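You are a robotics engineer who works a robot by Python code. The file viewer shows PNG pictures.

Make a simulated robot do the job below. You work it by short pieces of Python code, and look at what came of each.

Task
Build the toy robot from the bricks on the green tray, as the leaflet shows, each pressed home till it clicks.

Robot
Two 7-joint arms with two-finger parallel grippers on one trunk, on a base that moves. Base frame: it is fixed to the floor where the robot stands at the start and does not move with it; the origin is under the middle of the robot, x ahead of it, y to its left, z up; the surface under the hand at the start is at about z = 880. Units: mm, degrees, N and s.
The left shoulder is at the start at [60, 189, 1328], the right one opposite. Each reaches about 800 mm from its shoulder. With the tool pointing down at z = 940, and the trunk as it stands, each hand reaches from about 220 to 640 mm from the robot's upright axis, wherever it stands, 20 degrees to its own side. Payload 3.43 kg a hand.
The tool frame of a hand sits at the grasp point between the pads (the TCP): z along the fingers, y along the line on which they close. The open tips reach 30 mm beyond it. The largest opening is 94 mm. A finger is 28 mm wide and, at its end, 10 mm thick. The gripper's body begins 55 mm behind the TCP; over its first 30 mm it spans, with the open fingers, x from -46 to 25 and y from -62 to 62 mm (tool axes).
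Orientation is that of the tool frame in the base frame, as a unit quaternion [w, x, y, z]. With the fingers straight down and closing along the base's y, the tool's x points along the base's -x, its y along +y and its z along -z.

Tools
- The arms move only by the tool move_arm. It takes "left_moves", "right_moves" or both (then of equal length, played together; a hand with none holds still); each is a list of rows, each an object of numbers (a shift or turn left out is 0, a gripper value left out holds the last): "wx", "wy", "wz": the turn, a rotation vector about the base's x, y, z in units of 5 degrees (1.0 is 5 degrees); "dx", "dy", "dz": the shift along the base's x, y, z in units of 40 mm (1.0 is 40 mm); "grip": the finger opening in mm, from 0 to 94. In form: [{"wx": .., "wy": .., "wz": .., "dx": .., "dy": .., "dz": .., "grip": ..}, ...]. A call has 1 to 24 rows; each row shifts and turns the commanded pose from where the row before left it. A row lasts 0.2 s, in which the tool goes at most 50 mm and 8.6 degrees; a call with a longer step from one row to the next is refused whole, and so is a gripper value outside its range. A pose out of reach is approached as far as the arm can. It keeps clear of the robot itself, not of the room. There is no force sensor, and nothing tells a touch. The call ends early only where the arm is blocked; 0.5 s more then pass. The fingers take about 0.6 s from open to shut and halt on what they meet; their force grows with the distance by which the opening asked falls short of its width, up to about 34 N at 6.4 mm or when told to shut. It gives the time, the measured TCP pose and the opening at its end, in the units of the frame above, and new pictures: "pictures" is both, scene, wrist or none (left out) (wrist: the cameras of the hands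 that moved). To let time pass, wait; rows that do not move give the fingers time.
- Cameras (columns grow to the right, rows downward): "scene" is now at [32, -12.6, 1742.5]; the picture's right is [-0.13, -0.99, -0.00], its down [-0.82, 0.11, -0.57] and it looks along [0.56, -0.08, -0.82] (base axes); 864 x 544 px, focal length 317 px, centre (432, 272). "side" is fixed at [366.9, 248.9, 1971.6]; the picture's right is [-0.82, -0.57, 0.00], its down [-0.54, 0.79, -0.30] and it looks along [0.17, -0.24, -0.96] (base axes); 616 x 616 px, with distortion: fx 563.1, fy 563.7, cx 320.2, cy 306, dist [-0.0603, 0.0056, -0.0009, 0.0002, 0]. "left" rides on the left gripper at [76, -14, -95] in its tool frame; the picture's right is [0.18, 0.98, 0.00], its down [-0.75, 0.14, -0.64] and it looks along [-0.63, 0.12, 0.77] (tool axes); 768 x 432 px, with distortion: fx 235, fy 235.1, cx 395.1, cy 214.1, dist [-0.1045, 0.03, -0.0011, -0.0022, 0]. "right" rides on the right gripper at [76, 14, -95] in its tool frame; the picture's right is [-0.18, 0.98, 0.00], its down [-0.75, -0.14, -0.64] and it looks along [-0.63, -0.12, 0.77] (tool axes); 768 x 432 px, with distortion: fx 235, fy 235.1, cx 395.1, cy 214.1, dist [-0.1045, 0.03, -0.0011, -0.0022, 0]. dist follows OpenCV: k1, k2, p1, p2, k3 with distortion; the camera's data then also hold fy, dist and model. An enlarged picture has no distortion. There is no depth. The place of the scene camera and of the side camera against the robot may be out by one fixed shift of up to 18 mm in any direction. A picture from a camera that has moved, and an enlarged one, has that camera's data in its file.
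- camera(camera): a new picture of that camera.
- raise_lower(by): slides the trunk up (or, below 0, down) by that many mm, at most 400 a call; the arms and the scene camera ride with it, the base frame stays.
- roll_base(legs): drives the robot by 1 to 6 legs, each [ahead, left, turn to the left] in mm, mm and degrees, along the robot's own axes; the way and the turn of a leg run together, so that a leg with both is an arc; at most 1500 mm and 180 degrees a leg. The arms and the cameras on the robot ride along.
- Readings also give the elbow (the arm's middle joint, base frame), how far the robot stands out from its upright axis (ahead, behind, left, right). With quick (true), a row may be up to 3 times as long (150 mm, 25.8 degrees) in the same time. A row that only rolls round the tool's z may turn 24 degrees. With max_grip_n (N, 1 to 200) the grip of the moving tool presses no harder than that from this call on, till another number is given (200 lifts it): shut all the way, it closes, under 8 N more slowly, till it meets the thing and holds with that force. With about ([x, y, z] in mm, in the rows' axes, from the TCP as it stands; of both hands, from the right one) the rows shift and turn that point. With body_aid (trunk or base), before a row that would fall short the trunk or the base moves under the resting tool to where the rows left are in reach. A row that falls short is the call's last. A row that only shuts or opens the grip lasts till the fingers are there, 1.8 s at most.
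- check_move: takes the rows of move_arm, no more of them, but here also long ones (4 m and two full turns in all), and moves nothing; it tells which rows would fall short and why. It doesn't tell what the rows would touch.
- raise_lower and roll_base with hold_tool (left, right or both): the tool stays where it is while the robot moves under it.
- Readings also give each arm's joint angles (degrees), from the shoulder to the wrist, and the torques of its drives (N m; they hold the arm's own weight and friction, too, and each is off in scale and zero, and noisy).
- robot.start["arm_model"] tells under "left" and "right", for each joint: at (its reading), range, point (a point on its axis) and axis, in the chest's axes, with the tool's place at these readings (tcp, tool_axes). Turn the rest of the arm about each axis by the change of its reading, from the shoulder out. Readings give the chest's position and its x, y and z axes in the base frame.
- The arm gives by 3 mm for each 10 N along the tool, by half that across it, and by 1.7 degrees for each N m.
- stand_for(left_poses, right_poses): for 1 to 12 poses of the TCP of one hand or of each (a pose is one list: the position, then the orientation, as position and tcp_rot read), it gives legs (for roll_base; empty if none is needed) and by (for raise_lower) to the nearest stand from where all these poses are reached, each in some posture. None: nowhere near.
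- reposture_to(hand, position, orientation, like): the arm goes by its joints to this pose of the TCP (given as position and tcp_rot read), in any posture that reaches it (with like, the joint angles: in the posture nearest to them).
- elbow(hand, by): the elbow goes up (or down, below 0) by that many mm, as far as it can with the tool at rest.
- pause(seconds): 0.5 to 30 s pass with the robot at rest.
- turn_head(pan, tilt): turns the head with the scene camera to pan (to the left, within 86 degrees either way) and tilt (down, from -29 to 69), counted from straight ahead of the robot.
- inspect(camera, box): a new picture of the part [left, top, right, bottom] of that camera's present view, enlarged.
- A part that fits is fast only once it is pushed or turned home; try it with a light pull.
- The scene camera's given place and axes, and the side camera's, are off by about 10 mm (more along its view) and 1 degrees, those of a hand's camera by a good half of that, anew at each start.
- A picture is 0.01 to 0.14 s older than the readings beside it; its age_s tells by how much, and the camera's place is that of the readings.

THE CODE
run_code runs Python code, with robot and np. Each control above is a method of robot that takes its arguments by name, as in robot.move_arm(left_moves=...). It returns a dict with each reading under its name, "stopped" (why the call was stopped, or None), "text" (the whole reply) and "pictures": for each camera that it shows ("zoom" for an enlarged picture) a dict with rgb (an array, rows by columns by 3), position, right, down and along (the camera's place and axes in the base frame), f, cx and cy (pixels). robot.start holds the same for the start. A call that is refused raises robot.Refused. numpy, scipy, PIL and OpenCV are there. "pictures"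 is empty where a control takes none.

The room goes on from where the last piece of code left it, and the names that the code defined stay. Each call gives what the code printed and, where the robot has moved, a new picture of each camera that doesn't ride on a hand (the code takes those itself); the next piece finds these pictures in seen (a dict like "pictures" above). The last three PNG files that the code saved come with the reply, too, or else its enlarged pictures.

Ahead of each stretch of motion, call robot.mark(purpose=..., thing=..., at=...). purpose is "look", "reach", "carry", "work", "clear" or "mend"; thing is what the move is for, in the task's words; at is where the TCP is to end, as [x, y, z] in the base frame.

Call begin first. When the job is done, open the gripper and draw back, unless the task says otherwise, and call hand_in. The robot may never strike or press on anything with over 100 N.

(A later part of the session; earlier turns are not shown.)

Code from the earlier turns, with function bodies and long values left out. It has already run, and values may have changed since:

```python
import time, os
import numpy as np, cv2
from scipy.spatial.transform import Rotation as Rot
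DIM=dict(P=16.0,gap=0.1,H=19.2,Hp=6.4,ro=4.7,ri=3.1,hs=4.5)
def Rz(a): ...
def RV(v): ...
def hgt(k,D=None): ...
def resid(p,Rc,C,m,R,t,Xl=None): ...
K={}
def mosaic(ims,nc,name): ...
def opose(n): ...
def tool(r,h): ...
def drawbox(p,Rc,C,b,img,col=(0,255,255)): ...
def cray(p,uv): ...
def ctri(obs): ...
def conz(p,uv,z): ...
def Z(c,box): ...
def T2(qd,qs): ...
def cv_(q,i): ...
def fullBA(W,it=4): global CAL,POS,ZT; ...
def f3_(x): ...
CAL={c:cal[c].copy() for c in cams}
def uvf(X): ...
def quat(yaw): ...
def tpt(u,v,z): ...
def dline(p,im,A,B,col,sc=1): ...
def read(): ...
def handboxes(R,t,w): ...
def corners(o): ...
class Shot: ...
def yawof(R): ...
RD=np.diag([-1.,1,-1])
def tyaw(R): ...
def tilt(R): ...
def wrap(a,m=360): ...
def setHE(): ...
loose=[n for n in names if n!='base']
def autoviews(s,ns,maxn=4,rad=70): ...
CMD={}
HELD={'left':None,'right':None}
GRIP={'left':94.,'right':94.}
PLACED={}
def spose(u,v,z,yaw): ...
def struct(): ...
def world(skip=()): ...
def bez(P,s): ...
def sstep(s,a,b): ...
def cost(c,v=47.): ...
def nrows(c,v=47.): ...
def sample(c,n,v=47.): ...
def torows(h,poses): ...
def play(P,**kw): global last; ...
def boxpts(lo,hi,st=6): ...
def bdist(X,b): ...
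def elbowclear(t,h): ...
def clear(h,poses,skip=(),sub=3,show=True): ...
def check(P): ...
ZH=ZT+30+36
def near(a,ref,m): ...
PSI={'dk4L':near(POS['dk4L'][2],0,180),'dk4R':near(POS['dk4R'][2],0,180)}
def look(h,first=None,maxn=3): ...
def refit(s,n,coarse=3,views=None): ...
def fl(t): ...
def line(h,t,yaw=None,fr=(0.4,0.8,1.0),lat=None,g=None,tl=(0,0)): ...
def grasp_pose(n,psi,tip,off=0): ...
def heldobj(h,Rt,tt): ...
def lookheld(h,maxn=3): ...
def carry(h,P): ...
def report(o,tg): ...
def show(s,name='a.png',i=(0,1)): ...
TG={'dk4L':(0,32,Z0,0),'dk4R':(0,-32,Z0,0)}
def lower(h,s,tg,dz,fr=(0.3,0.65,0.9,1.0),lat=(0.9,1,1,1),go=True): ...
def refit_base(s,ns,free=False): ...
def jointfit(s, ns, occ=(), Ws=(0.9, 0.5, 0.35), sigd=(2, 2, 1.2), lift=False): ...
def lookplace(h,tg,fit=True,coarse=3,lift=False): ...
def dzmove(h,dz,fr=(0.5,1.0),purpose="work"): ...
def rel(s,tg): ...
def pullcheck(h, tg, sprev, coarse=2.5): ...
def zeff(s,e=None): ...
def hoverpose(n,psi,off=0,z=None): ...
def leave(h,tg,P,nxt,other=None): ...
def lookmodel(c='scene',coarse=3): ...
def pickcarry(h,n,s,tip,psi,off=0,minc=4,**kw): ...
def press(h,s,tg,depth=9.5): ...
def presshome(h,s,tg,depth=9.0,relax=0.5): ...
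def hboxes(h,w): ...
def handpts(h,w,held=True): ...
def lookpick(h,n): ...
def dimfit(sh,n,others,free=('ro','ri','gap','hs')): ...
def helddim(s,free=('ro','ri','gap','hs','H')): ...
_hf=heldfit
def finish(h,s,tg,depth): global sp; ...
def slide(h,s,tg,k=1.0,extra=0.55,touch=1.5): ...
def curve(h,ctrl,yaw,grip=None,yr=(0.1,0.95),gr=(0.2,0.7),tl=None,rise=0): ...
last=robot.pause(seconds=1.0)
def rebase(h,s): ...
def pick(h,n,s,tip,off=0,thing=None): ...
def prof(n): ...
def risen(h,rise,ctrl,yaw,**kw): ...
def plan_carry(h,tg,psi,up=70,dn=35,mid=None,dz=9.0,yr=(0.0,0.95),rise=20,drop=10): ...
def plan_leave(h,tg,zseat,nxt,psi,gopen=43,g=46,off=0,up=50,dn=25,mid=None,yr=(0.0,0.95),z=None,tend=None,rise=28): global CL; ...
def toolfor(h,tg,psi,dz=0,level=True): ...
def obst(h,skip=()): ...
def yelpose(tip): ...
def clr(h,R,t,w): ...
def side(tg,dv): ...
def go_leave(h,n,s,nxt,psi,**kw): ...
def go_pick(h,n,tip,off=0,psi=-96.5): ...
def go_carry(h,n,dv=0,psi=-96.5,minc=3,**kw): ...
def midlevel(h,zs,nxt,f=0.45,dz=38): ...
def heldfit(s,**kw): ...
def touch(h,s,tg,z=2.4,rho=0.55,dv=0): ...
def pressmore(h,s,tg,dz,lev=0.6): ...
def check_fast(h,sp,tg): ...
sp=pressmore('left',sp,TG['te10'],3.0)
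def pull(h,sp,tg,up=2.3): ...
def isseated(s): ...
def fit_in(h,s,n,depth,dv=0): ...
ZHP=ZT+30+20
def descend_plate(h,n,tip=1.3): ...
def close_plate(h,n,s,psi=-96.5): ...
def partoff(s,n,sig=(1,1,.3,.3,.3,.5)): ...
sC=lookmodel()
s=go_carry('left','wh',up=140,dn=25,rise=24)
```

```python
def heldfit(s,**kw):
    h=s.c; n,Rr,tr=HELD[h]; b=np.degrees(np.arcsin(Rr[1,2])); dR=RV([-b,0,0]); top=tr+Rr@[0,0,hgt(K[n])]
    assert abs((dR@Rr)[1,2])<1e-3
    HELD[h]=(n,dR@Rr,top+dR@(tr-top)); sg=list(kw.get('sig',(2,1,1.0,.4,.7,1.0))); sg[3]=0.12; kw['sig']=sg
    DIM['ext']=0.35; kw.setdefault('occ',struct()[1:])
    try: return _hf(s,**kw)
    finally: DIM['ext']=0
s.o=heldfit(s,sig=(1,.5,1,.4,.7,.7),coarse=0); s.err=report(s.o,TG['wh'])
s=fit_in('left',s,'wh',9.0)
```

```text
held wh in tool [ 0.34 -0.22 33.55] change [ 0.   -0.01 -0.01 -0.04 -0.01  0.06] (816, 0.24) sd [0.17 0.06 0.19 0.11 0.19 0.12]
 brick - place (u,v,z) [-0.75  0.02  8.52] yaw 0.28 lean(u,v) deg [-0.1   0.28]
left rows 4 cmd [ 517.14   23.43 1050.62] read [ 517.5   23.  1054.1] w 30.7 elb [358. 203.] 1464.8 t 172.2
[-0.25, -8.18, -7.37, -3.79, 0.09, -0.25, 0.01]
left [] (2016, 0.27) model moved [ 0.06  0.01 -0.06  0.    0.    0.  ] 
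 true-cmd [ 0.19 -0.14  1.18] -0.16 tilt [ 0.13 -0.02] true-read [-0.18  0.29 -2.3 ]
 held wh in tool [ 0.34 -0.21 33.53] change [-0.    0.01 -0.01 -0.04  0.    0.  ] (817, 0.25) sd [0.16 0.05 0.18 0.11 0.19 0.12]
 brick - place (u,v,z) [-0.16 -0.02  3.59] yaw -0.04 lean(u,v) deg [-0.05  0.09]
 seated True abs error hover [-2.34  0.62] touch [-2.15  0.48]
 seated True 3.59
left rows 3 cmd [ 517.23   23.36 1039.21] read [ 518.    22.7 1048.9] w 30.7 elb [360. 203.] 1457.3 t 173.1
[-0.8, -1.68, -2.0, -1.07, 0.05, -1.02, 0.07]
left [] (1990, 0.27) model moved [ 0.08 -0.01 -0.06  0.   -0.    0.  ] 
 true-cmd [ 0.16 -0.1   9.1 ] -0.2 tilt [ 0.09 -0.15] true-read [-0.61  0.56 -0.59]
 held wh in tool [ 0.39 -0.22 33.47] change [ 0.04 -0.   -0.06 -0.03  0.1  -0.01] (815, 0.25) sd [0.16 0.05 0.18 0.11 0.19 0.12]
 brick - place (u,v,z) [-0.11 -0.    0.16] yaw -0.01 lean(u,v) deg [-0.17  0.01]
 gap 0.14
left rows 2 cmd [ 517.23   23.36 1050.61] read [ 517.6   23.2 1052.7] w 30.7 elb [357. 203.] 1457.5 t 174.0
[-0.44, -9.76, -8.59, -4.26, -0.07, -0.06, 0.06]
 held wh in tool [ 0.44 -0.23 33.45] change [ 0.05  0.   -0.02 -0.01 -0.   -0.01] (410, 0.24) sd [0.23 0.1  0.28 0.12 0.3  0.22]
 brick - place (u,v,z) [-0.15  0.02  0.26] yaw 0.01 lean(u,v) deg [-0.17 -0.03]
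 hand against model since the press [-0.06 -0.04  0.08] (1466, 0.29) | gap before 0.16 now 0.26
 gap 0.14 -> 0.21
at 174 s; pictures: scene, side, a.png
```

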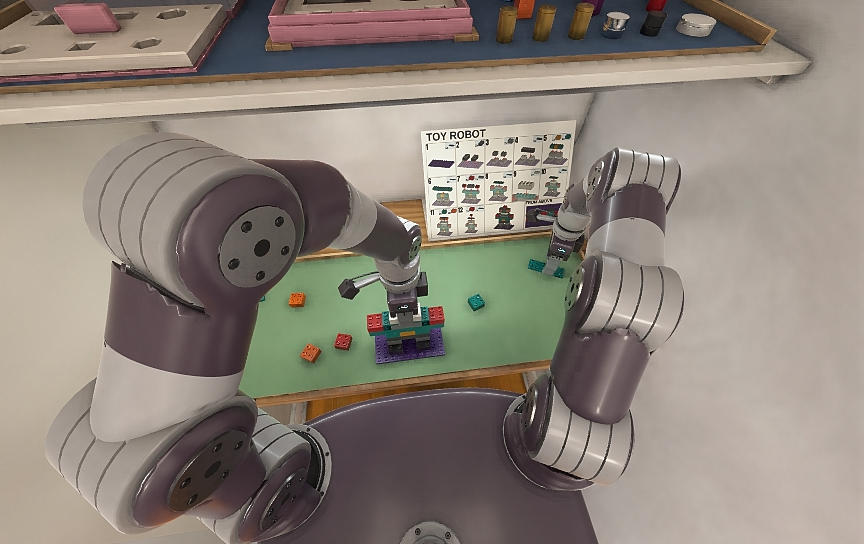

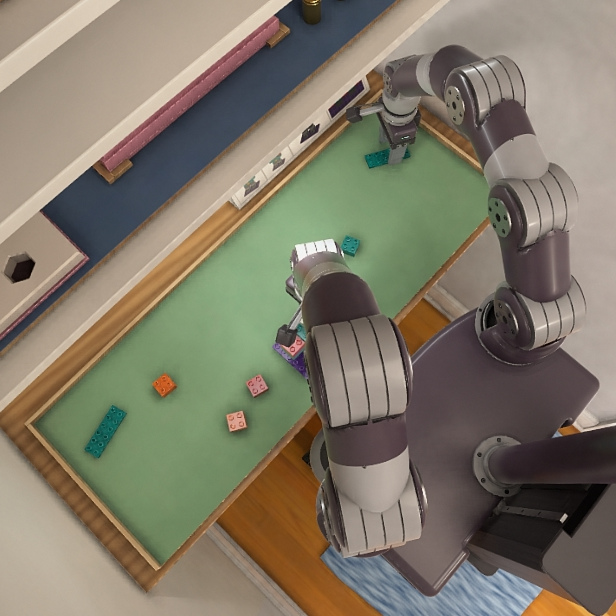

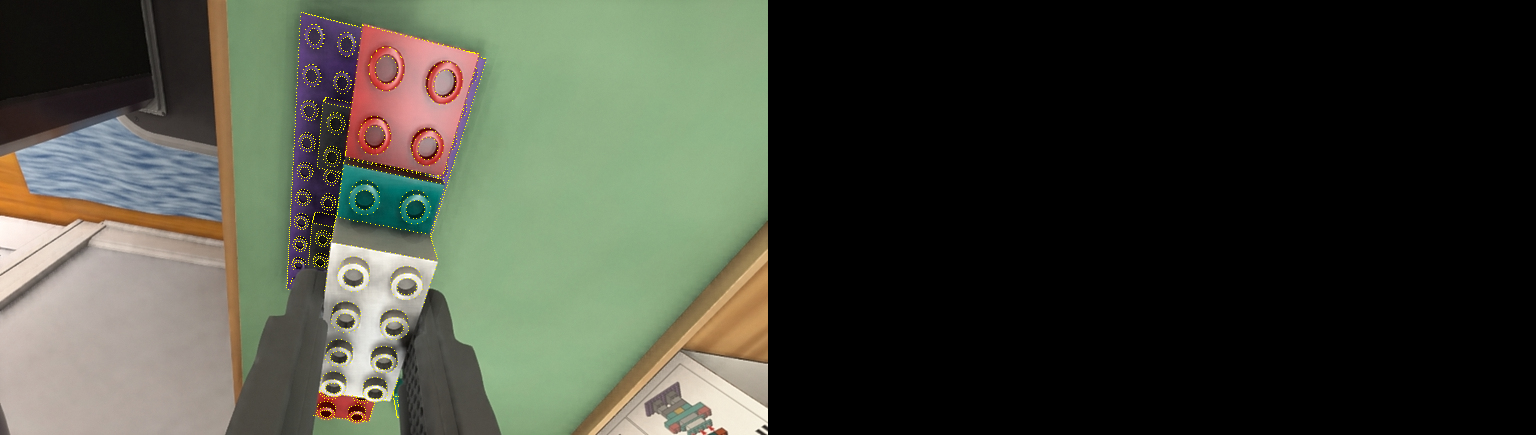

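```python
s.zs-=0.8
go_leave('left','wh',s,'or1',-103,up=42,dn=25,rise=30,off=1.5,mid=midlevel('left',s.zs,'or1',0.35,15))
sC=lookmodel()
s=descend_plate('right','tpR')
if 0.6<s.tip<2.1:
    s=close_plate('right','tpR',s)
    s=go_carry('right','tpR',rise=24,up=150,dn=25)
```

```text
left 13 rows; clearance [('wh', (3.9, 4)), ('tpM', (5.4, 0)), ('gy4', (9.1, 0)), ('redL1', (11.8, 6)), ('or1', (14.7, 12))] elbow 37
left rows 2 cmd [ 517.23   23.36 1047.51] read [ 517.    23.9 1049.9] w 42.7 elb [358. 204.] 1461.0 t 174.6
left rows 13 cmd [697.35 276.71 952.79] read [698.9 275.7 954. ] w 46.2 elb [483. 337.] 1374.8 t 177.7
scene ['or2', 'teR2', 'redL2'] (7616, 0.32) model moved [-0.56 -0.14 -0.03  0.   -0.    0.  ]
right ['tpR'] (637, 0.28) e [ 0.08  0.05  0.07 -0.95  0.66  0.98] 
  true-cmd [-1.44 -2.63 -0.42] 0.26 tilt [0.06 0.18] | true-read [-0.88 -0.24 -1.22] -0.02 tiltread [-0.    0.26]
  tpR shift [ 0.    0.   -0.03] (638, 0.28)
right 4 rows; clearance [('tpR', (7.0, 3)), ('leaflet', (62.5, 1)), ('rimF', (69.0, 3)), ('rimR', (78.1, 3)), ('wallR', (99.0, 0))] elbow 52
right rows 4 cmd [ 622.56 -391.5   918.09] read [ 624.1 -389.7  920.4] w 46.7 elb [ 496. -210.] 1319.7 t 179.4
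right ['tpR'] (637, 0.28) e [ 0.06 -0.03  0.12 -0.61  0.96  1.02] 
  true-cmd [1.33 0.79 1.18] -0.26 tilt [0.04 0.29] | true-read [-0.21 -1.02 -1.13] -0.05 tiltread [0.1  0.31]
  tpR shift [-0.    0.   -0.05] (637, 0.27)
 tips above the tray 2.48
at 179 s; pictures: scene, side, a.png
```

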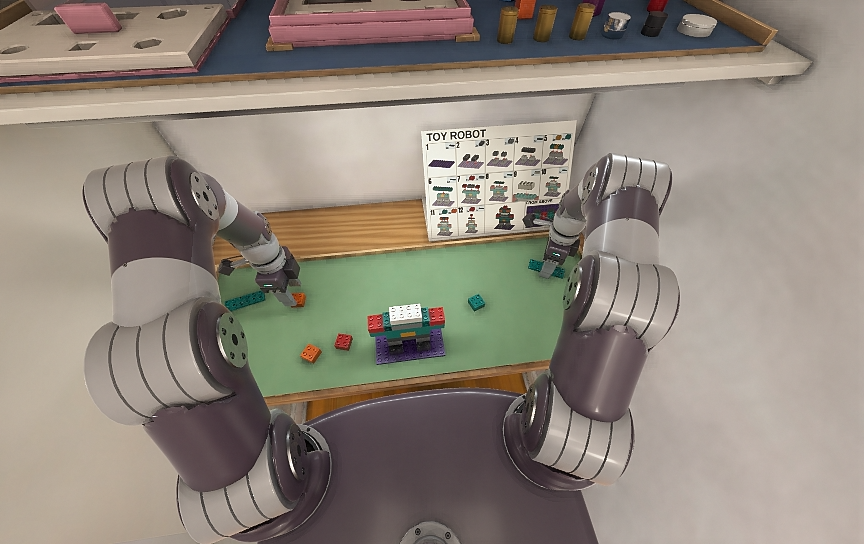

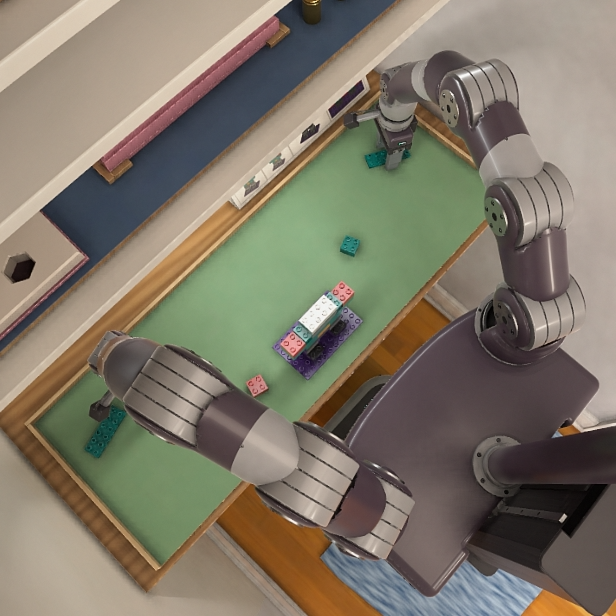

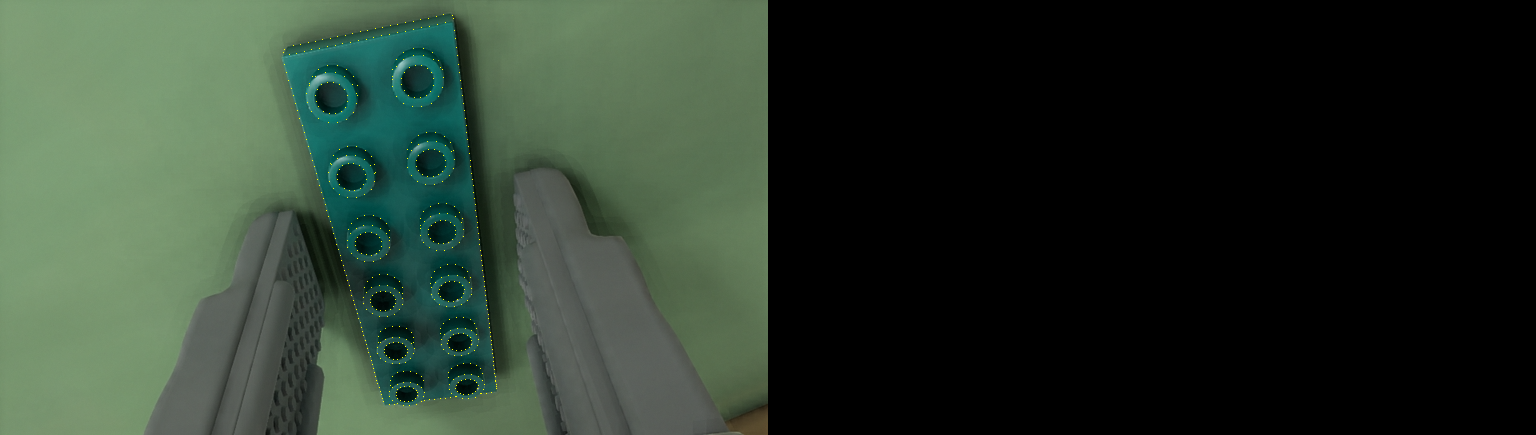

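```python
def close_plate(h,n,s,psi=-96.5,dz=0):
    rebase(h,s); R,t=CMD[h]; t=t+[0,0,dz]
    play({h:([(R,t,GRIP[h])]*2 if dz else [])+[(R,t,0.)]}); assert 28<last[h+'_width']<33
    loose.remove(n); k,Rb,tb=opose(n); HELD[h]=(n,R.T@Rb,R.T@(tb-t))
    s,o=lookheld(h); s.o=o; PSI[n+'p']=psi; show(s,i=(0,)); return s
s=close_plate('right','tpR',s,dz=-1.2)
assert 30.2<HELD['right'][2][2]<32.4
s=go_carry('right','tpR',rise=24,up=150,dn=25)
```

```text
right rows 3 cmd [ 623.89 -390.72  918.07] read [ 623.3 -390.7  919.3] w 31.0 elb [ 499. -215.] 1318.1 t 180.3
right [] None true-cmd [ 2.86  2.41 -0.27] -0.06 tilt [-0.03 -0.  ]
 held tpR in tool [-1.91  0.03 30.85] change [-0.56  0.51 -0.44 -0.   -0.05  0.26] (587, 0.24) sd [0.15 0.06 0.24 0.12 0.23 0.09]
 brick at [ 625.62 -389.86  886.96] -127.28557691598002 tilt [ 0.04 -0.06]
right 17 rows; clearance [('wh', (5.2, 16)), ('tpM', (24.4, 16)), ('redR', (30.8, 16)), ('gy4', (30.8, 16)), ('redL1', (31.0, 16))] elbow 34
right rows 17 cmd [ 517.28   24.46 1073.83] read [ 517.6   25.7 1074. ] w 31.0 elb [349. -23.] 1466.0 t 184.8
right [] (1857, 0.39) model moved [ 0.01  0.01 -0.05  0.    0.    0.  ] 
 true-cmd [-0.17  1.05 -1.52] 0.11 tilt [ 0.07 -0.33] true-read [-0.49 -0.19 -1.69]
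 held tpR in tool [-1.9   0.01 30.88] change [ 0.01 -0.02  0.03 -0.   -0.05 -0.02] (1131, 0.24) sd [0.13 0.05 0.2  0.12 0.2  0.08]
 brick - place (u,v,z) [0.18 0.1  7.44] yaw 0.18 lean(u,v) deg [-0.32 -0.16]
at 185 s; pictures: scene, side, a.png
```

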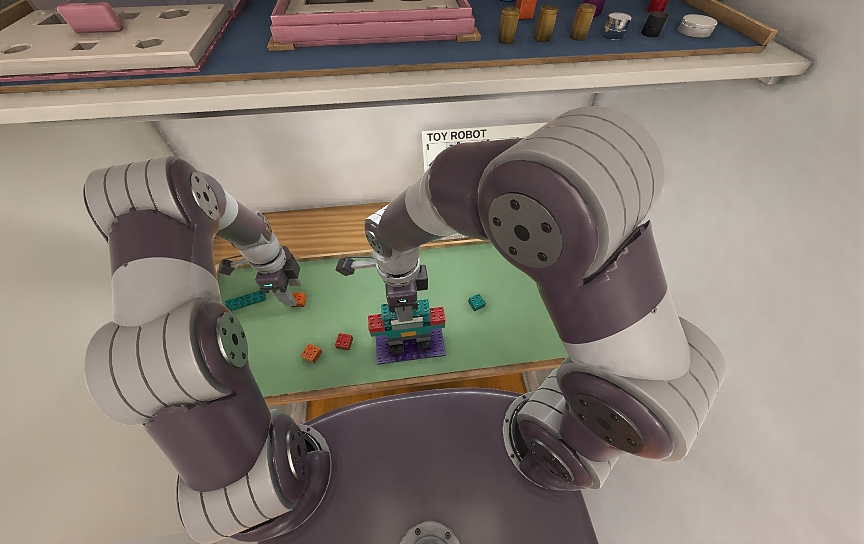

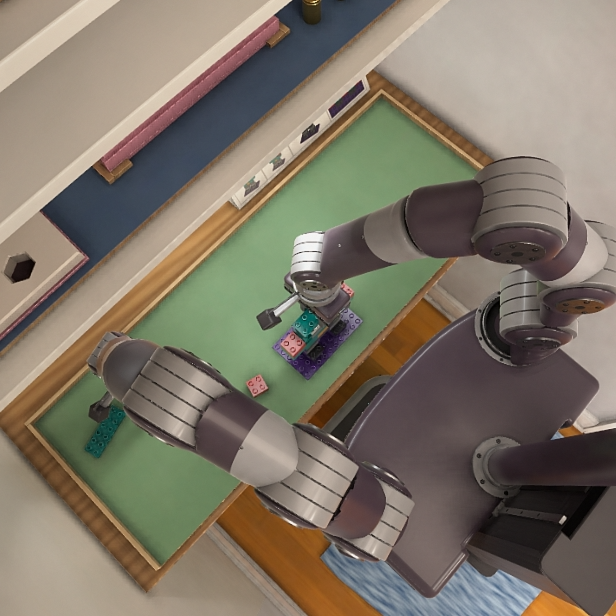

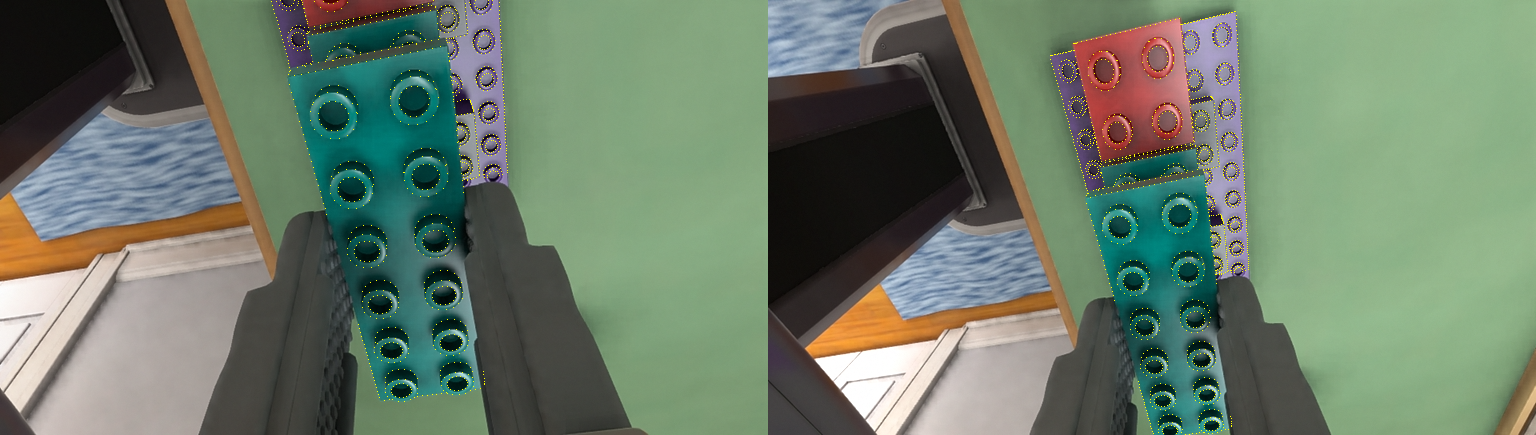

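```python
s=fit_in('right',s,'tpR',9.0)
```

```text
right rows 4 cmd [ 517.02   25.47 1067.27] read [ 516.9   26.1 1069.3] w 31.0 elb [348. -19.] 1463.4 t 185.8
[-0.49, -8.05, -6.25, -3.11, -0.04, -0.09, 0.07]
right [] (1796, 0.53) model moved [ 0.03  0.01  0.03 -0.    0.    0.  ] 
 true-cmd [-0.3  -0.43  3.7 ] -0.02 tilt [ 0.01 -0.38] true-read [-0.18 -1.06  1.67]
 held tpR in tool [-1.9   0.02 30.86] change [ 0.01  0.01 -0.02 -0.    0.04  0.01] (1156, 0.23) sd [0.13 0.05 0.2  0.12 0.2  0.08]
 brick - place (u,v,z) [-0.15 -0.45  6.12] yaw -0.03 lean(u,v) deg [-0.38 -0.14]
 seated False abs error hover [-1.37  0.39] touch [-1.67 -0.04]
 seated False 6.8
at 186 s; pictures: scene, side, a.png
```

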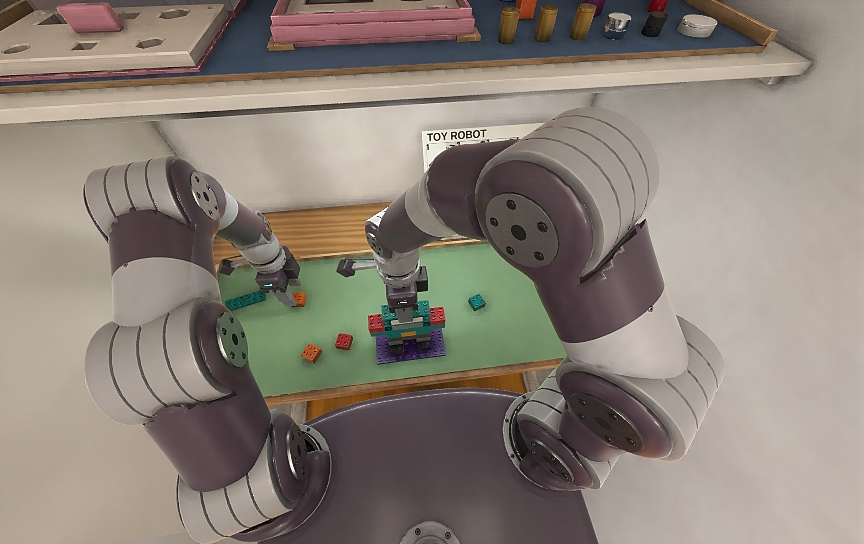

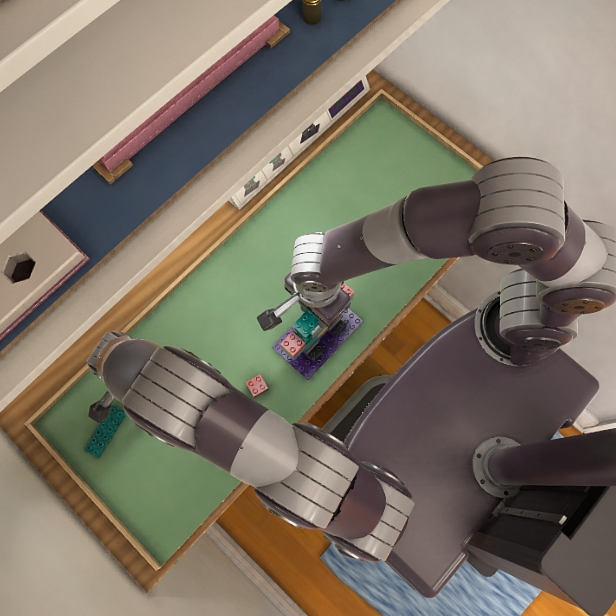

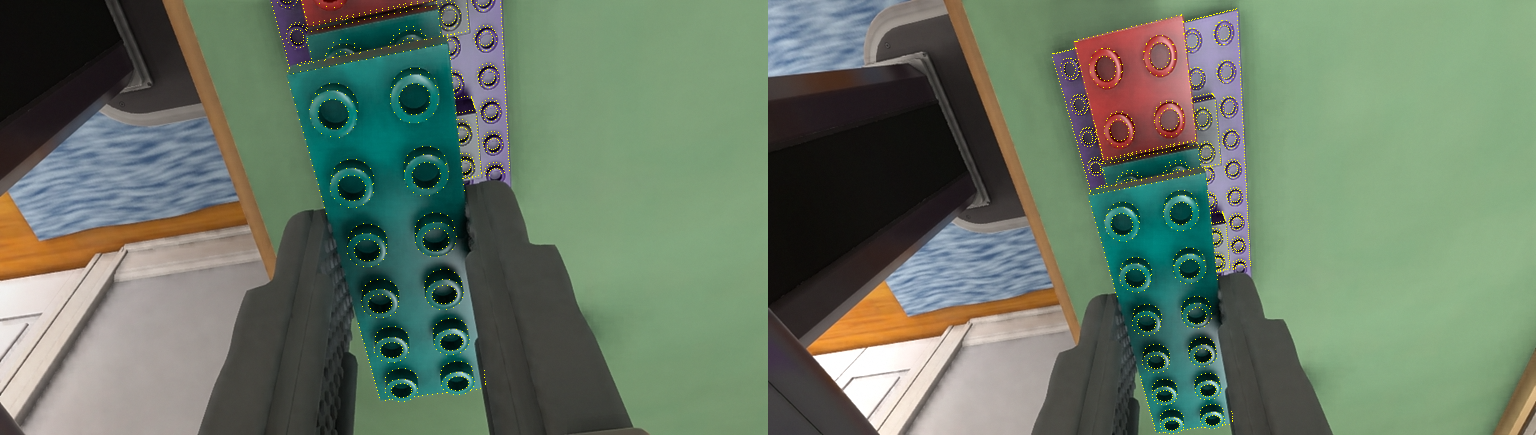

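```python
def setpose(s,R,C):
    c=CAL[s.c]; s.e[:3]=np.degrees(Rot.from_matrix(R@s.full['R0'].T).as_rotvec())-c[:3]; s.e[3:]=s.full['R0']@(C-s.full['position'])-c[3:]
def score(s):
    Rc,C=s.pose(); return sum(float((m['w']*np.exp(-0.5*(resid(p,Rc,C,m,o[1],o[2])/0.6)**2)).sum()) for p,o,m,sc,w in s.M)
def multifit(s,objs,occf,dzs=(0,-2.2,2.2),coarse=3,**kw):
    R0,C0=s.pose(); best=None
    for dz in dzs:
        for co in (coarse,0):
            setpose(s,R0,C0+[0,0,dz]); s.fit(objs,occ=occf(),coarse=co,Ws=(1.0,0.6,0.4),**kw); v=score(s)
            if best is None or v>best[0]: best=(v,s.e.copy(),s.q)
    s.e[:]=best[1]; s.q=best[2]
def lookplace(h,tg,fit=True,coarse=3,lift=False):
    s=Shot(h); ho=heldobj(h,*s.tool()); S=struct()
    Rb,tb=spose(*tg); k=ho[0]
    s.add(np.concatenate([corners(ho),corners((k,Rb,tb))]),mg=10)
    s.add(np.concatenate([corners(o) for o in S]),mg=4)
    near_=[o for o in [opose('base')]+[(K[n],*spose(*PLACED[n])) for n in('redL1',) if n in PLACED]]
    X=np.concatenate([corners(o) for o in near_]); X=X[(X-S[0][2])@spose(0,0,0,0)[0][:,1]>0]
    s.add(np.concatenate([X,[spose(0,10,30,0)[1]]]),mg=3)
    ns=autoviews(s,loose,5,100)
    multifit(s,S+[opose(n) for n in ns],lambda:[heldobj(h,*s.tool())],coarse=coarse)
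    d=jointfit(s,ns,[heldobj(h,*s.tool())],Ws=(0.6,0.35),sigd=(2,2,1.2) if ns else (.3,.3,.2))
    R_,t_=s.tool(); Rc,tc=CMD[h]
    print(h,ns,s.q,'model moved',d,'\n true-cmd',t_-tc,round(wrap(tyaw(R_)-tyaw(Rc)),2),'tilt',tilt(R_),'true-read',t_-s.tt0)
    o=heldfit(s,sig=(1,.5,.5,.4,.7,.7),coarse=1.5) if fit else heldobj(h,R_,t_)
    s.err=report(o,tg); s.o=o
    return s
t=time.time(); s=lookplace('right',TG['tpR']); isseated(s); show(s,i=(1,2)); print(time.time()-t)
```

```text
right [] (2827, 0.41) model moved [ 0.03  0.   -0.06  0.    0.    0.  ] 
 true-cmd [-0.22 -0.2   1.03] 0.11 tilt [ 0.05 -0.33] true-read [-0.1  -0.83 -1.01]
 held tpR in tool [-1.86  0.02 30.82] change [ 0.03  0.   -0.04 -0.    0.04  0.  ] (1192, 0.24) sd [0.1  0.04 0.17 0.12 0.19 0.08]
 brick - place (u,v,z) [-0.15 -0.17  3.48] yaw 0.16 lean(u,v) deg [-0.32 -0.2 ]
 seated True 3.76
15.251503229141235
at 186 s; pictures: a.png
```

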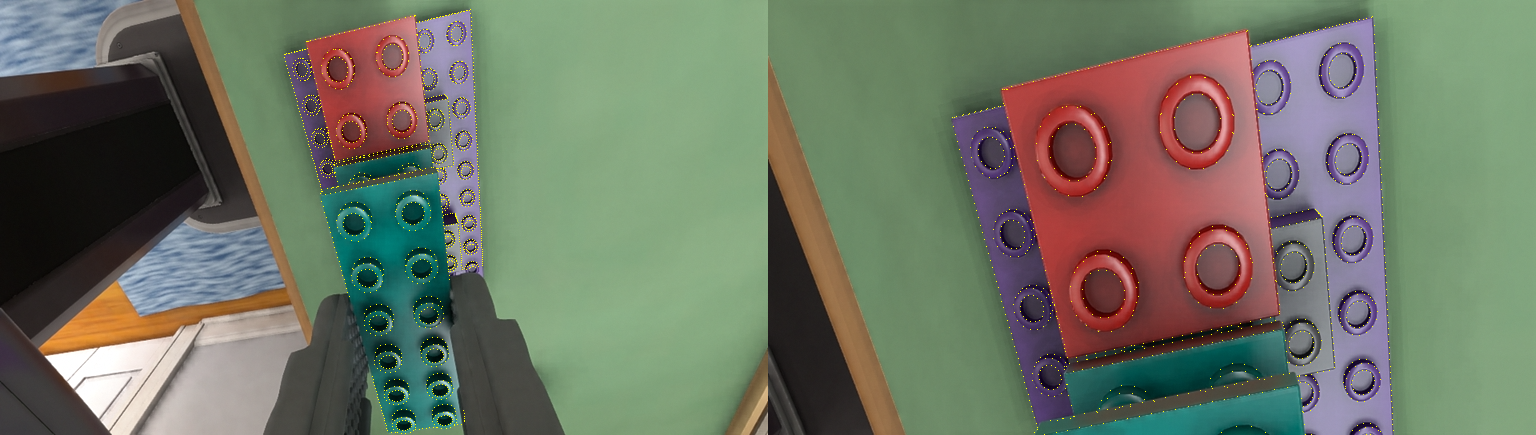

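```python
s=finish('right',s,TG['tpR'],9.0)
```

```text
right rows 3 cmd [ 516.91   25.37 1055.81] read [ 517.7   25.2 1066.7] w 31.0 elb [352. -18.] 1462.5 t 186.7
[-1.0, -2.0, -1.59, 0.09, 0.3, -0.82, 0.01]
right [] (2795, 0.4) model moved [ 0.05  0.04 -0.03  0.   -0.    0.  ] 
 true-cmd [-0.01 -0.02  8.62] 0.04 tilt [ 0.03 -0.6 ] true-read [-0.8   0.15 -2.26]
 held tpR in tool [-1.88  0.03 30.76] change [-0.    0.01 -0.06  0.   -0.21 -0.03] (1212, 0.25) sd [0.1  0.04 0.17 0.12 0.18 0.08]
 brick - place (u,v,z) [ 0.05 -0.12 -0.31] yaw 0.15 lean(u,v) deg [-0.59 -0.02]
 gap -0.14
right rows 2 cmd [ 516.91   25.37 1066.74] read [ 515.9   25.7 1068.6] w 31.0 elb [349. -22.] 1464.6 t 187.5
[-0.19, -8.92, -8.16, -4.45, 0.05, -0.08, 0.02]
 held tpR in tool [-1.88  0.03 30.81] change [ 0.    0.    0.05 -0.   -0.02  0.01] (584, 0.23) sd [0.17 0.08 0.27 0.12 0.27 0.13]
 brick - place (u,v,z) [-0.28 -0.12  0.73] yaw -0.07 lean(u,v) deg [-0.73  0.14]
 hand against model since the press [-0.38  0.13  1.08] (1264, 0.68) | gap before -0.31 now 0.73
 gap -0.14 -> 0.94
at 187 s; pictures: scene, side, a.png
```

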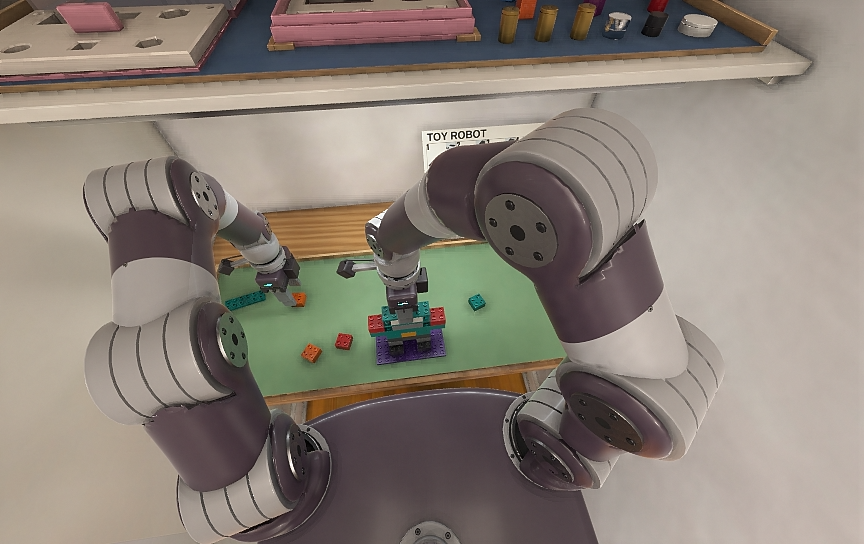

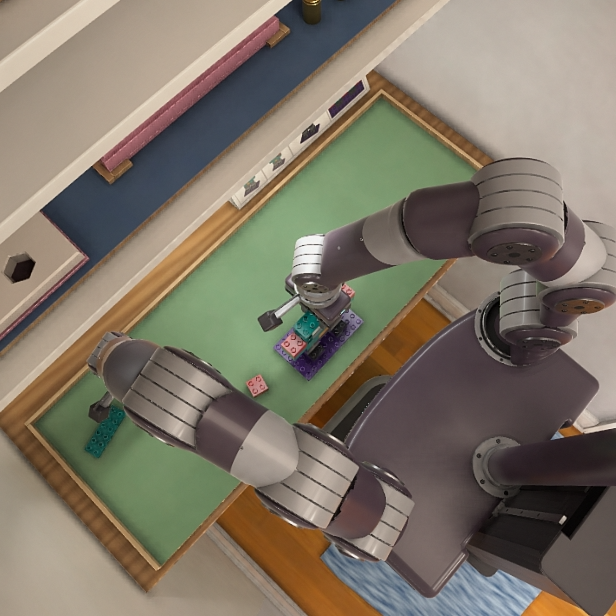

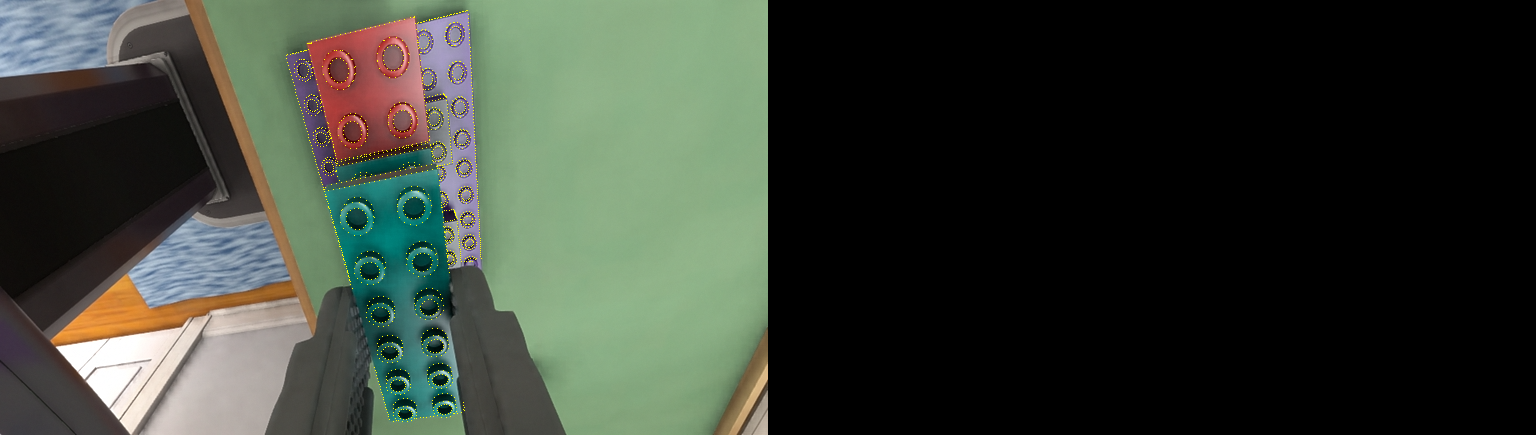

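```python
def pullcheck(h,tg,sprev):
    s=Shot(h); setpose(s,*sprev.pose()); ho=heldobj(h,*s.tool()); S=struct()
    s.add(np.concatenate([corners(o) for o in S+[ho]]),mg=4); s.add(np.concatenate([corners(ho),corners((ho[0],*spose(*tg)))]),mg=10)
    X=np.concatenate([corners(o) for o in (S[0],(K['redL1'],*spose(*PLACED['redL1'])))]); X=X[(X-S[0][2])@spose(0,0,0,0)[0][:,1]>0]
    s.add(np.concatenate([X,[spose(0,10,30,0)[1]]]),mg=3)
    multifit(s,S,lambda:[heldobj(h,*s.tool())],dzs=(0,1.2,2.4),coarse=2.5,sig=(1,1,1,5,5,5))
    o=heldfit(s,sig=(.5,.5,.5,.4,.5,.5),coarse=0); s.err=report(o,tg); s.o=o
    print(' hand against model since the press',s.tool()[1]-sprev.tool()[1],s.q,'| reading rose',round(s.tt0[2]-sprev.tt0[2],1))
    return s
zs=s.zs; s=pullcheck('right',TG['tpR'],sp); s.zs=zs; s.ze=zeff(s); print(sp.ze,s.ze); s.fast=abs(s.ze-sp.ze)<0.5
sL=Shot('left'); print([ (n,round(sL.seen(o),2)) for n,o in zip(['base']+list(PLACED),struct())])
sL.add(np.concatenate([corners(o) for o in struct()])); mosaic([s.img(world()+[s.o],2),sL.views[0]['rgb']],2,'a.png')
```

```text
held tpR in tool [-1.89  0.02 30.79] change [-0.01 -0.01 -0.02  0.   -0.01 -0.01] (1210, 0.25) sd [0.1  0.04 0.16 0.12 0.18 0.08]
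 brick - place (u,v,z) [ 0.04 -0.14 -0.23] yaw 0.16 lean(u,v) deg [-0.56  0.01]
 hand against model since the press [ 0.01 -0.01  0.11] (2759, 0.41) | reading rose 1.9
-0.14080183480450018 -0.035144305335434944
[('base', np.float64(0.0)), ('dk4L', np.float64(0.0)), ('dk4R', np.float64(0.0)), ('gyL', np.float64(0.0)), ('gyR', np.float64(0.0)), ('dk6', np.float64(0.0)), ('yel', np.float64(0.0)), ('teL', np.float64(0.0)), ('teR1', np.float64(0.0)), ('te10', np.float64(0.0)), ('redR', np.float64(0.0)), ('redL1', np.float64(0.0)), ('gy4', np.float64(0.0)), ('tpM', np.float64(0.0)), ('wh', np.float64(0.0))]
at 187 s; pictures: a.png
```

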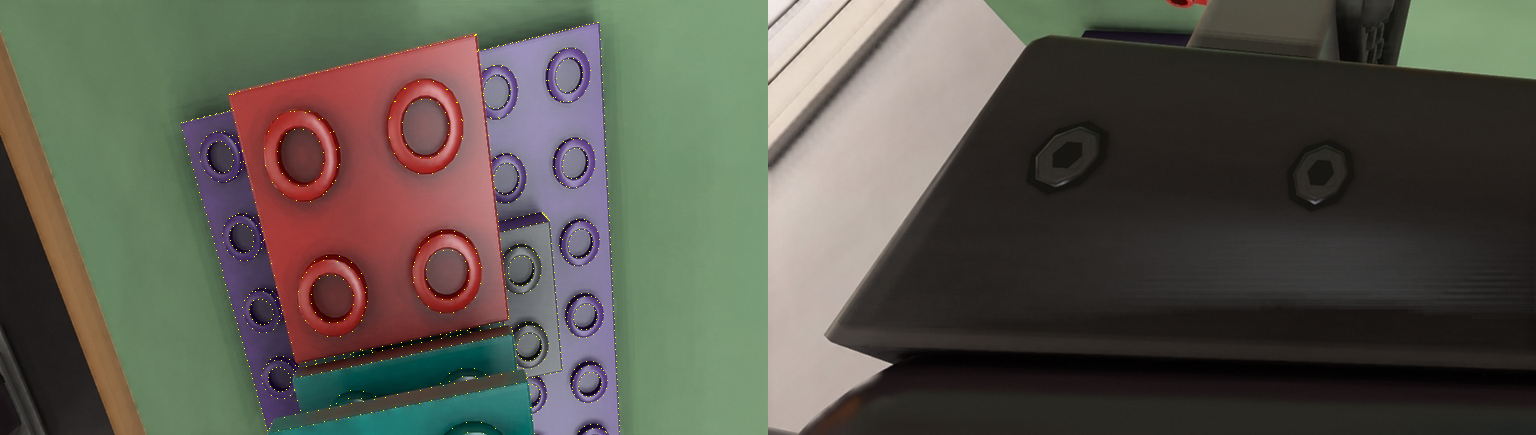

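```python
s.zs-=0.8
P=plan_leave('right',TG['tpR'],s.zs,'teR2',-77,up=32,dn=50,rise=20,off=-1.5,z=ZH,mid=midlevel('right',s.zs,'teR2',0.8,25))
t,y=grasp_pose('teR2',-77,3.5,-1.5); hd=HELD['right']; clr('right',Rz(y)@RD,t,46)
```

```text
right 10 rows; clearance [('wh', (5.3, 0)), ('tpR', (5.3, 0)), ('teR2', (14.7, 9)), ('tpM', (18.2, 0)), ('gy4', (24.3, 0))] elbow 50
[(7.0, 'teR2'), (20.6, 'redR'), (23.5, 'te10'), (41.2, 'tpM')]
at 187 s; pictures: none, as the robot has not moved
```

```python
go_leave('right','tpR',s,'teR2',-77,up=32,dn=50,rise=20,off=-1.5,z=ZH,mid=midlevel('right',s.zs,'teR2',0.8,25))
sC=lookmodel(); sC.o=None
for n in('redL1','redR','tpR'): partoff(sC,n,sig=(1,1,.3,1,.5,.5))
s=go_pick('left','or1',4.0,1.5)
s=go_carry('left','or1',up=110,dn=25,rise=24,mid=[[570,120,1100]])
```

```text
right 10 rows; clearance [('wh', (5.3, 0)), ('tpR', (5.3, 0)), ('teR2', (14.7, 9)), ('tpM', (18.2, 0)), ('gy4', (24.3, 0))] elbow 50
right rows 2 cmd [ 516.91   25.37 1063.64] read [ 516.4   25.9 1066.6] w 42.7 elb [351. -19.] 1464.0 t 188.1
right rows 10 cmd [ 569.34 -166.76  952.79] read [ 567.3 -167.3  954.3] w 46.3 elb [454. -89.] 1398.6 t 190.7
scene ['or2', 'redL2', 'tpL'] (6382, 0.3) model moved [-1.03  0.1   0.21  0.   -0.    0.  ]
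  redL1 [ 0.11  0.05  0.01 -0.42  0.08  0.09] (518, 0.24) sd [0.18 0.13 0.29]
  redR [ 0.04  0.    0.    0.16  0.11 -0.06] (261, 0.24) sd [0.2  0.16 0.3 ]
  tpR [-0.04 -0.   -0.01  0.    0.02  0.05] (906, 0.2) sd [0.17 0.07 0.28]
left ['or1', 'or2', 'redL2'] (724, 0.33) e [ 0.11  0.07  0.02 -2.45  0.47  0.59] 
  true-cmd [ 1.67  0.76 -0.5 ] -0.44 tilt [-0.34 -0.02] | true-read [ 1.02 -0.93 -2.  ] -0.2 tiltread [-0.43 -0.19]
  or1 shift [ 0.01  0.01 -0.05] (258, 0.37)
left 3 rows; clearance [('or1', (6.8, 1)), ('tpL', (73.8, 2)), ('rimF', (90.0, 2)), ('or2', (91.9, 2)), ('redL2', (121.6, 2))] elbow 32
left rows 5 cmd [697.36 276.71 920.79] read [695.8 276.2 922. ] w 30.6 elb [495. 336.] 1352.5 t 192.7
left ['or2'] (274, 0.36) true-cmd [-0.05 -0.13  0.16] 0.11 tilt [0.15 0.07]
 held or1 in tool [-1.23 -0.1  33.61] change [ 0.21 -0.09 -0.39  0.   -0.19  0.02] (204, 0.47) sd [0.21 0.07 0.26 0.12 0.26 0.24]
 brick at [696.9  275.5  887.34] 167.035197370461 tilt [0.12 0.07]
left 14 rows; clearance [('tpR', (5.2, 13)), ('wh', (11.6, 13)), ('tpM', (30.8, 13)), ('redL1', (37.2, 13)), ('gy4', (37.2, 13))] elbow 32
left rows 14 cmd [ 521.54   57.62 1082.89] read [ 520.9   57.4 1083.9] w 30.6 elb [335. 233.] 1477.3 t 196.0
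left [] (3790, 0.33) model moved [ 0.06  0.01 -0.08  0.   -0.    0.  ] 
 true-cmd [-1.44 -0.66  0.04] 0.01 tilt [ 0.26 -0.19] true-read [-0.8  -0.44 -0.97]
 held or1 in tool [-1.09 -0.09 33.39] change [ 0.16  0.01 -0.22  0.   -0.14  0.06] (412, 0.27) sd [0.2  0.06 0.24 0.12 0.27 0.22]
 brick - place (u,v,z) [-0.36  0.54  9.25] yaw 0.03 lean(u,v) deg [-0.15 -0.12]
at 196 s; pictures: scene, side, a.png
```

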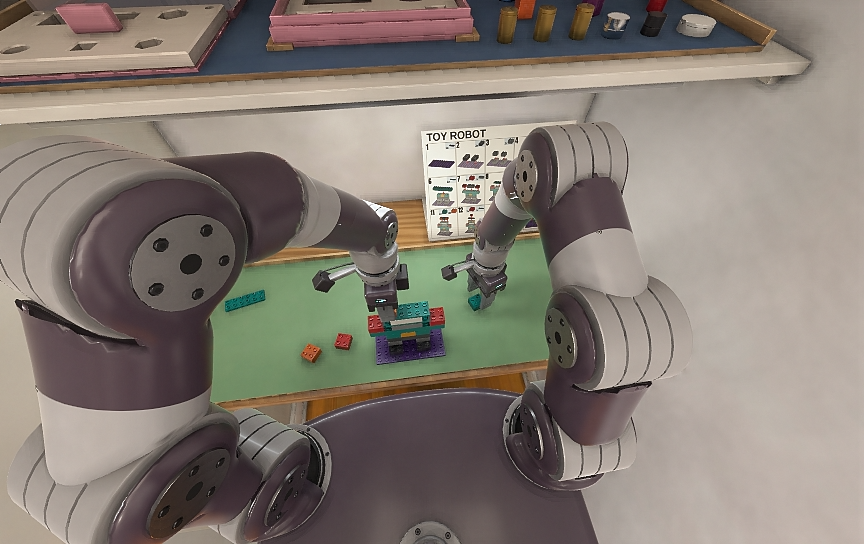

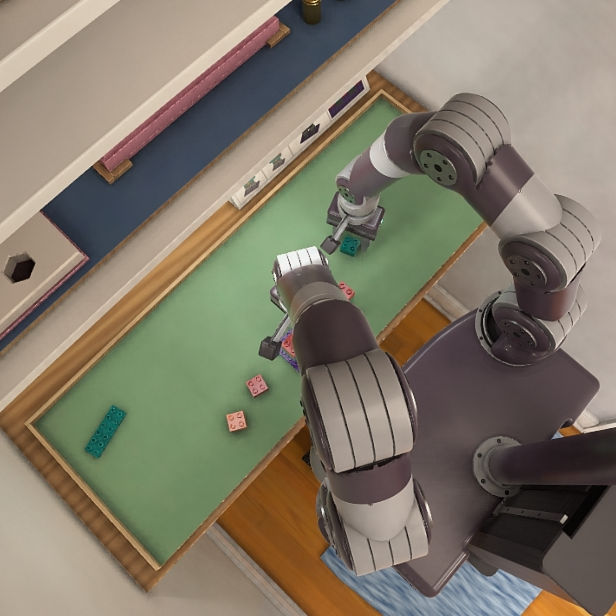

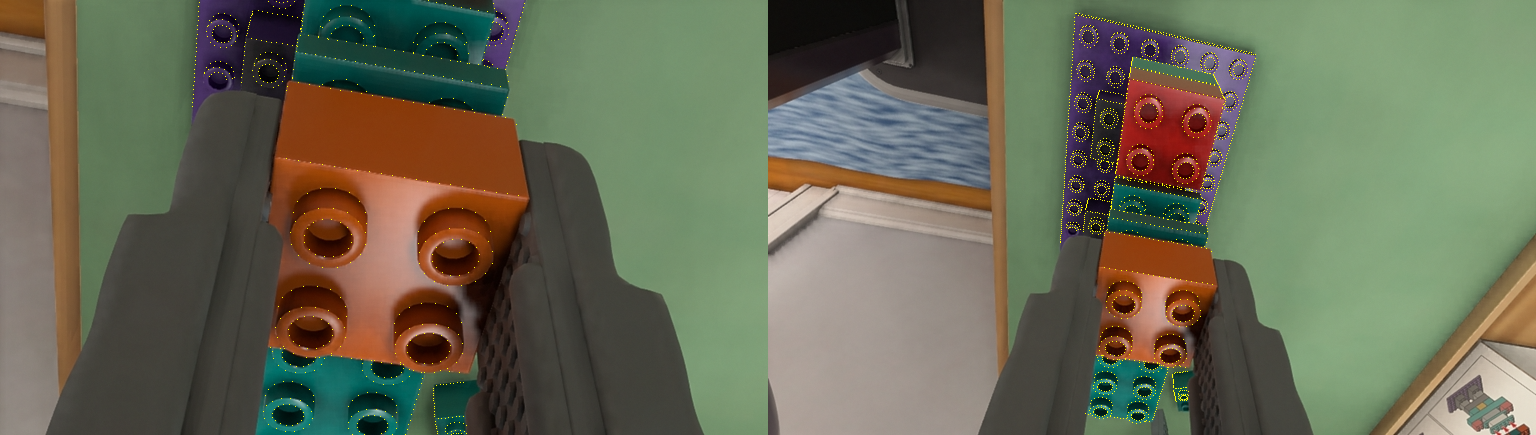

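```python
s=fit_in('left',s,'or1',5.0)
```

```text
left rows 4 cmd [ 520.29   56.53 1076.08] read [ 520.4   57.8 1078.7] w 30.6 elb [337. 224.] 1472.5 t 197.1
[0.1, -8.13, -7.54, -3.6, -0.29, -0.03, 0.08]
left [] (3637, 0.31) model moved [ 0.05  0.04 -0.05  0.   -0.    0.  ] 
 true-cmd [ 0.23 -0.08  1.24] 0.08 tilt [ 0.27 -0.15] true-read [ 0.11 -1.35 -1.38]
 held or1 in tool [-1.04 -0.11 33.33] change [ 0.05 -0.02 -0.06  0.01  0.    0.01] (418, 0.24) sd [0.19 0.06 0.23 0.12 0.26 0.21]
 brick - place (u,v,z) [0.   0.11 3.7 ] yaw 0.13 lean(u,v) deg [-0.1  -0.12]
 seated True abs error hover [-2.11  0.72] touch [-1.88  0.64]
 seated True 3.57
left rows 3 cmd [ 520.4    56.49 1068.62] read [ 520.    56.6 1075.4] w 30.6 elb [337. 227.] 1471.9 t 197.9
[-1.32, -5.14, -4.88, -2.44, 0.03, -0.64, 0.09]
left [] (3601, 0.32) model moved [ 0.06  0.07 -0.07  0.   -0.    0.  ] 
 true-cmd [0.19 0.04 5.19] -0.0 tilt [ 0.24 -0.25] true-read [ 0.59 -0.07 -1.6 ]
 held or1 in tool [-1.07 -0.11 33.37] change [-0.04 -0.01  0.04  0.01 -0.02 -0.06] (408, 0.29) sd [0.19 0.06 0.23 0.12 0.26 0.22]
 brick - place (u,v,z) [0.03 0.08 0.14] yaw 0.17 lean(u,v) deg [-0.21 -0.1 ]
 gap 0.06
left rows 2 cmd [ 520.4    56.49 1076.1 ] read [ 519.6   57.  1078.2] w 30.6 elb [337. 229.] 1474.2 t 198.7
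[-0.67, -8.96, -8.26, -4.35, -0.03, -0.14, 0.05]
 held or1 in tool [-1.06 -0.11 33.37] change [ 0.01  0.01 -0.01  0.01 -0.01  0.03] (409, 0.28) sd [0.19 0.06 0.22 0.12 0.24 0.21]
 brick - place (u,v,z) [0.01 0.04 0.21] yaw 0.17 lean(u,v) deg [-0.22 -0.15]
 hand against model since the press [-0.05 -0.08  0.06] (3530, 0.33) | reading rose 2.8
 gap 0.06 -> 0.16
at 199 s; pictures: scene, side, a.png
```

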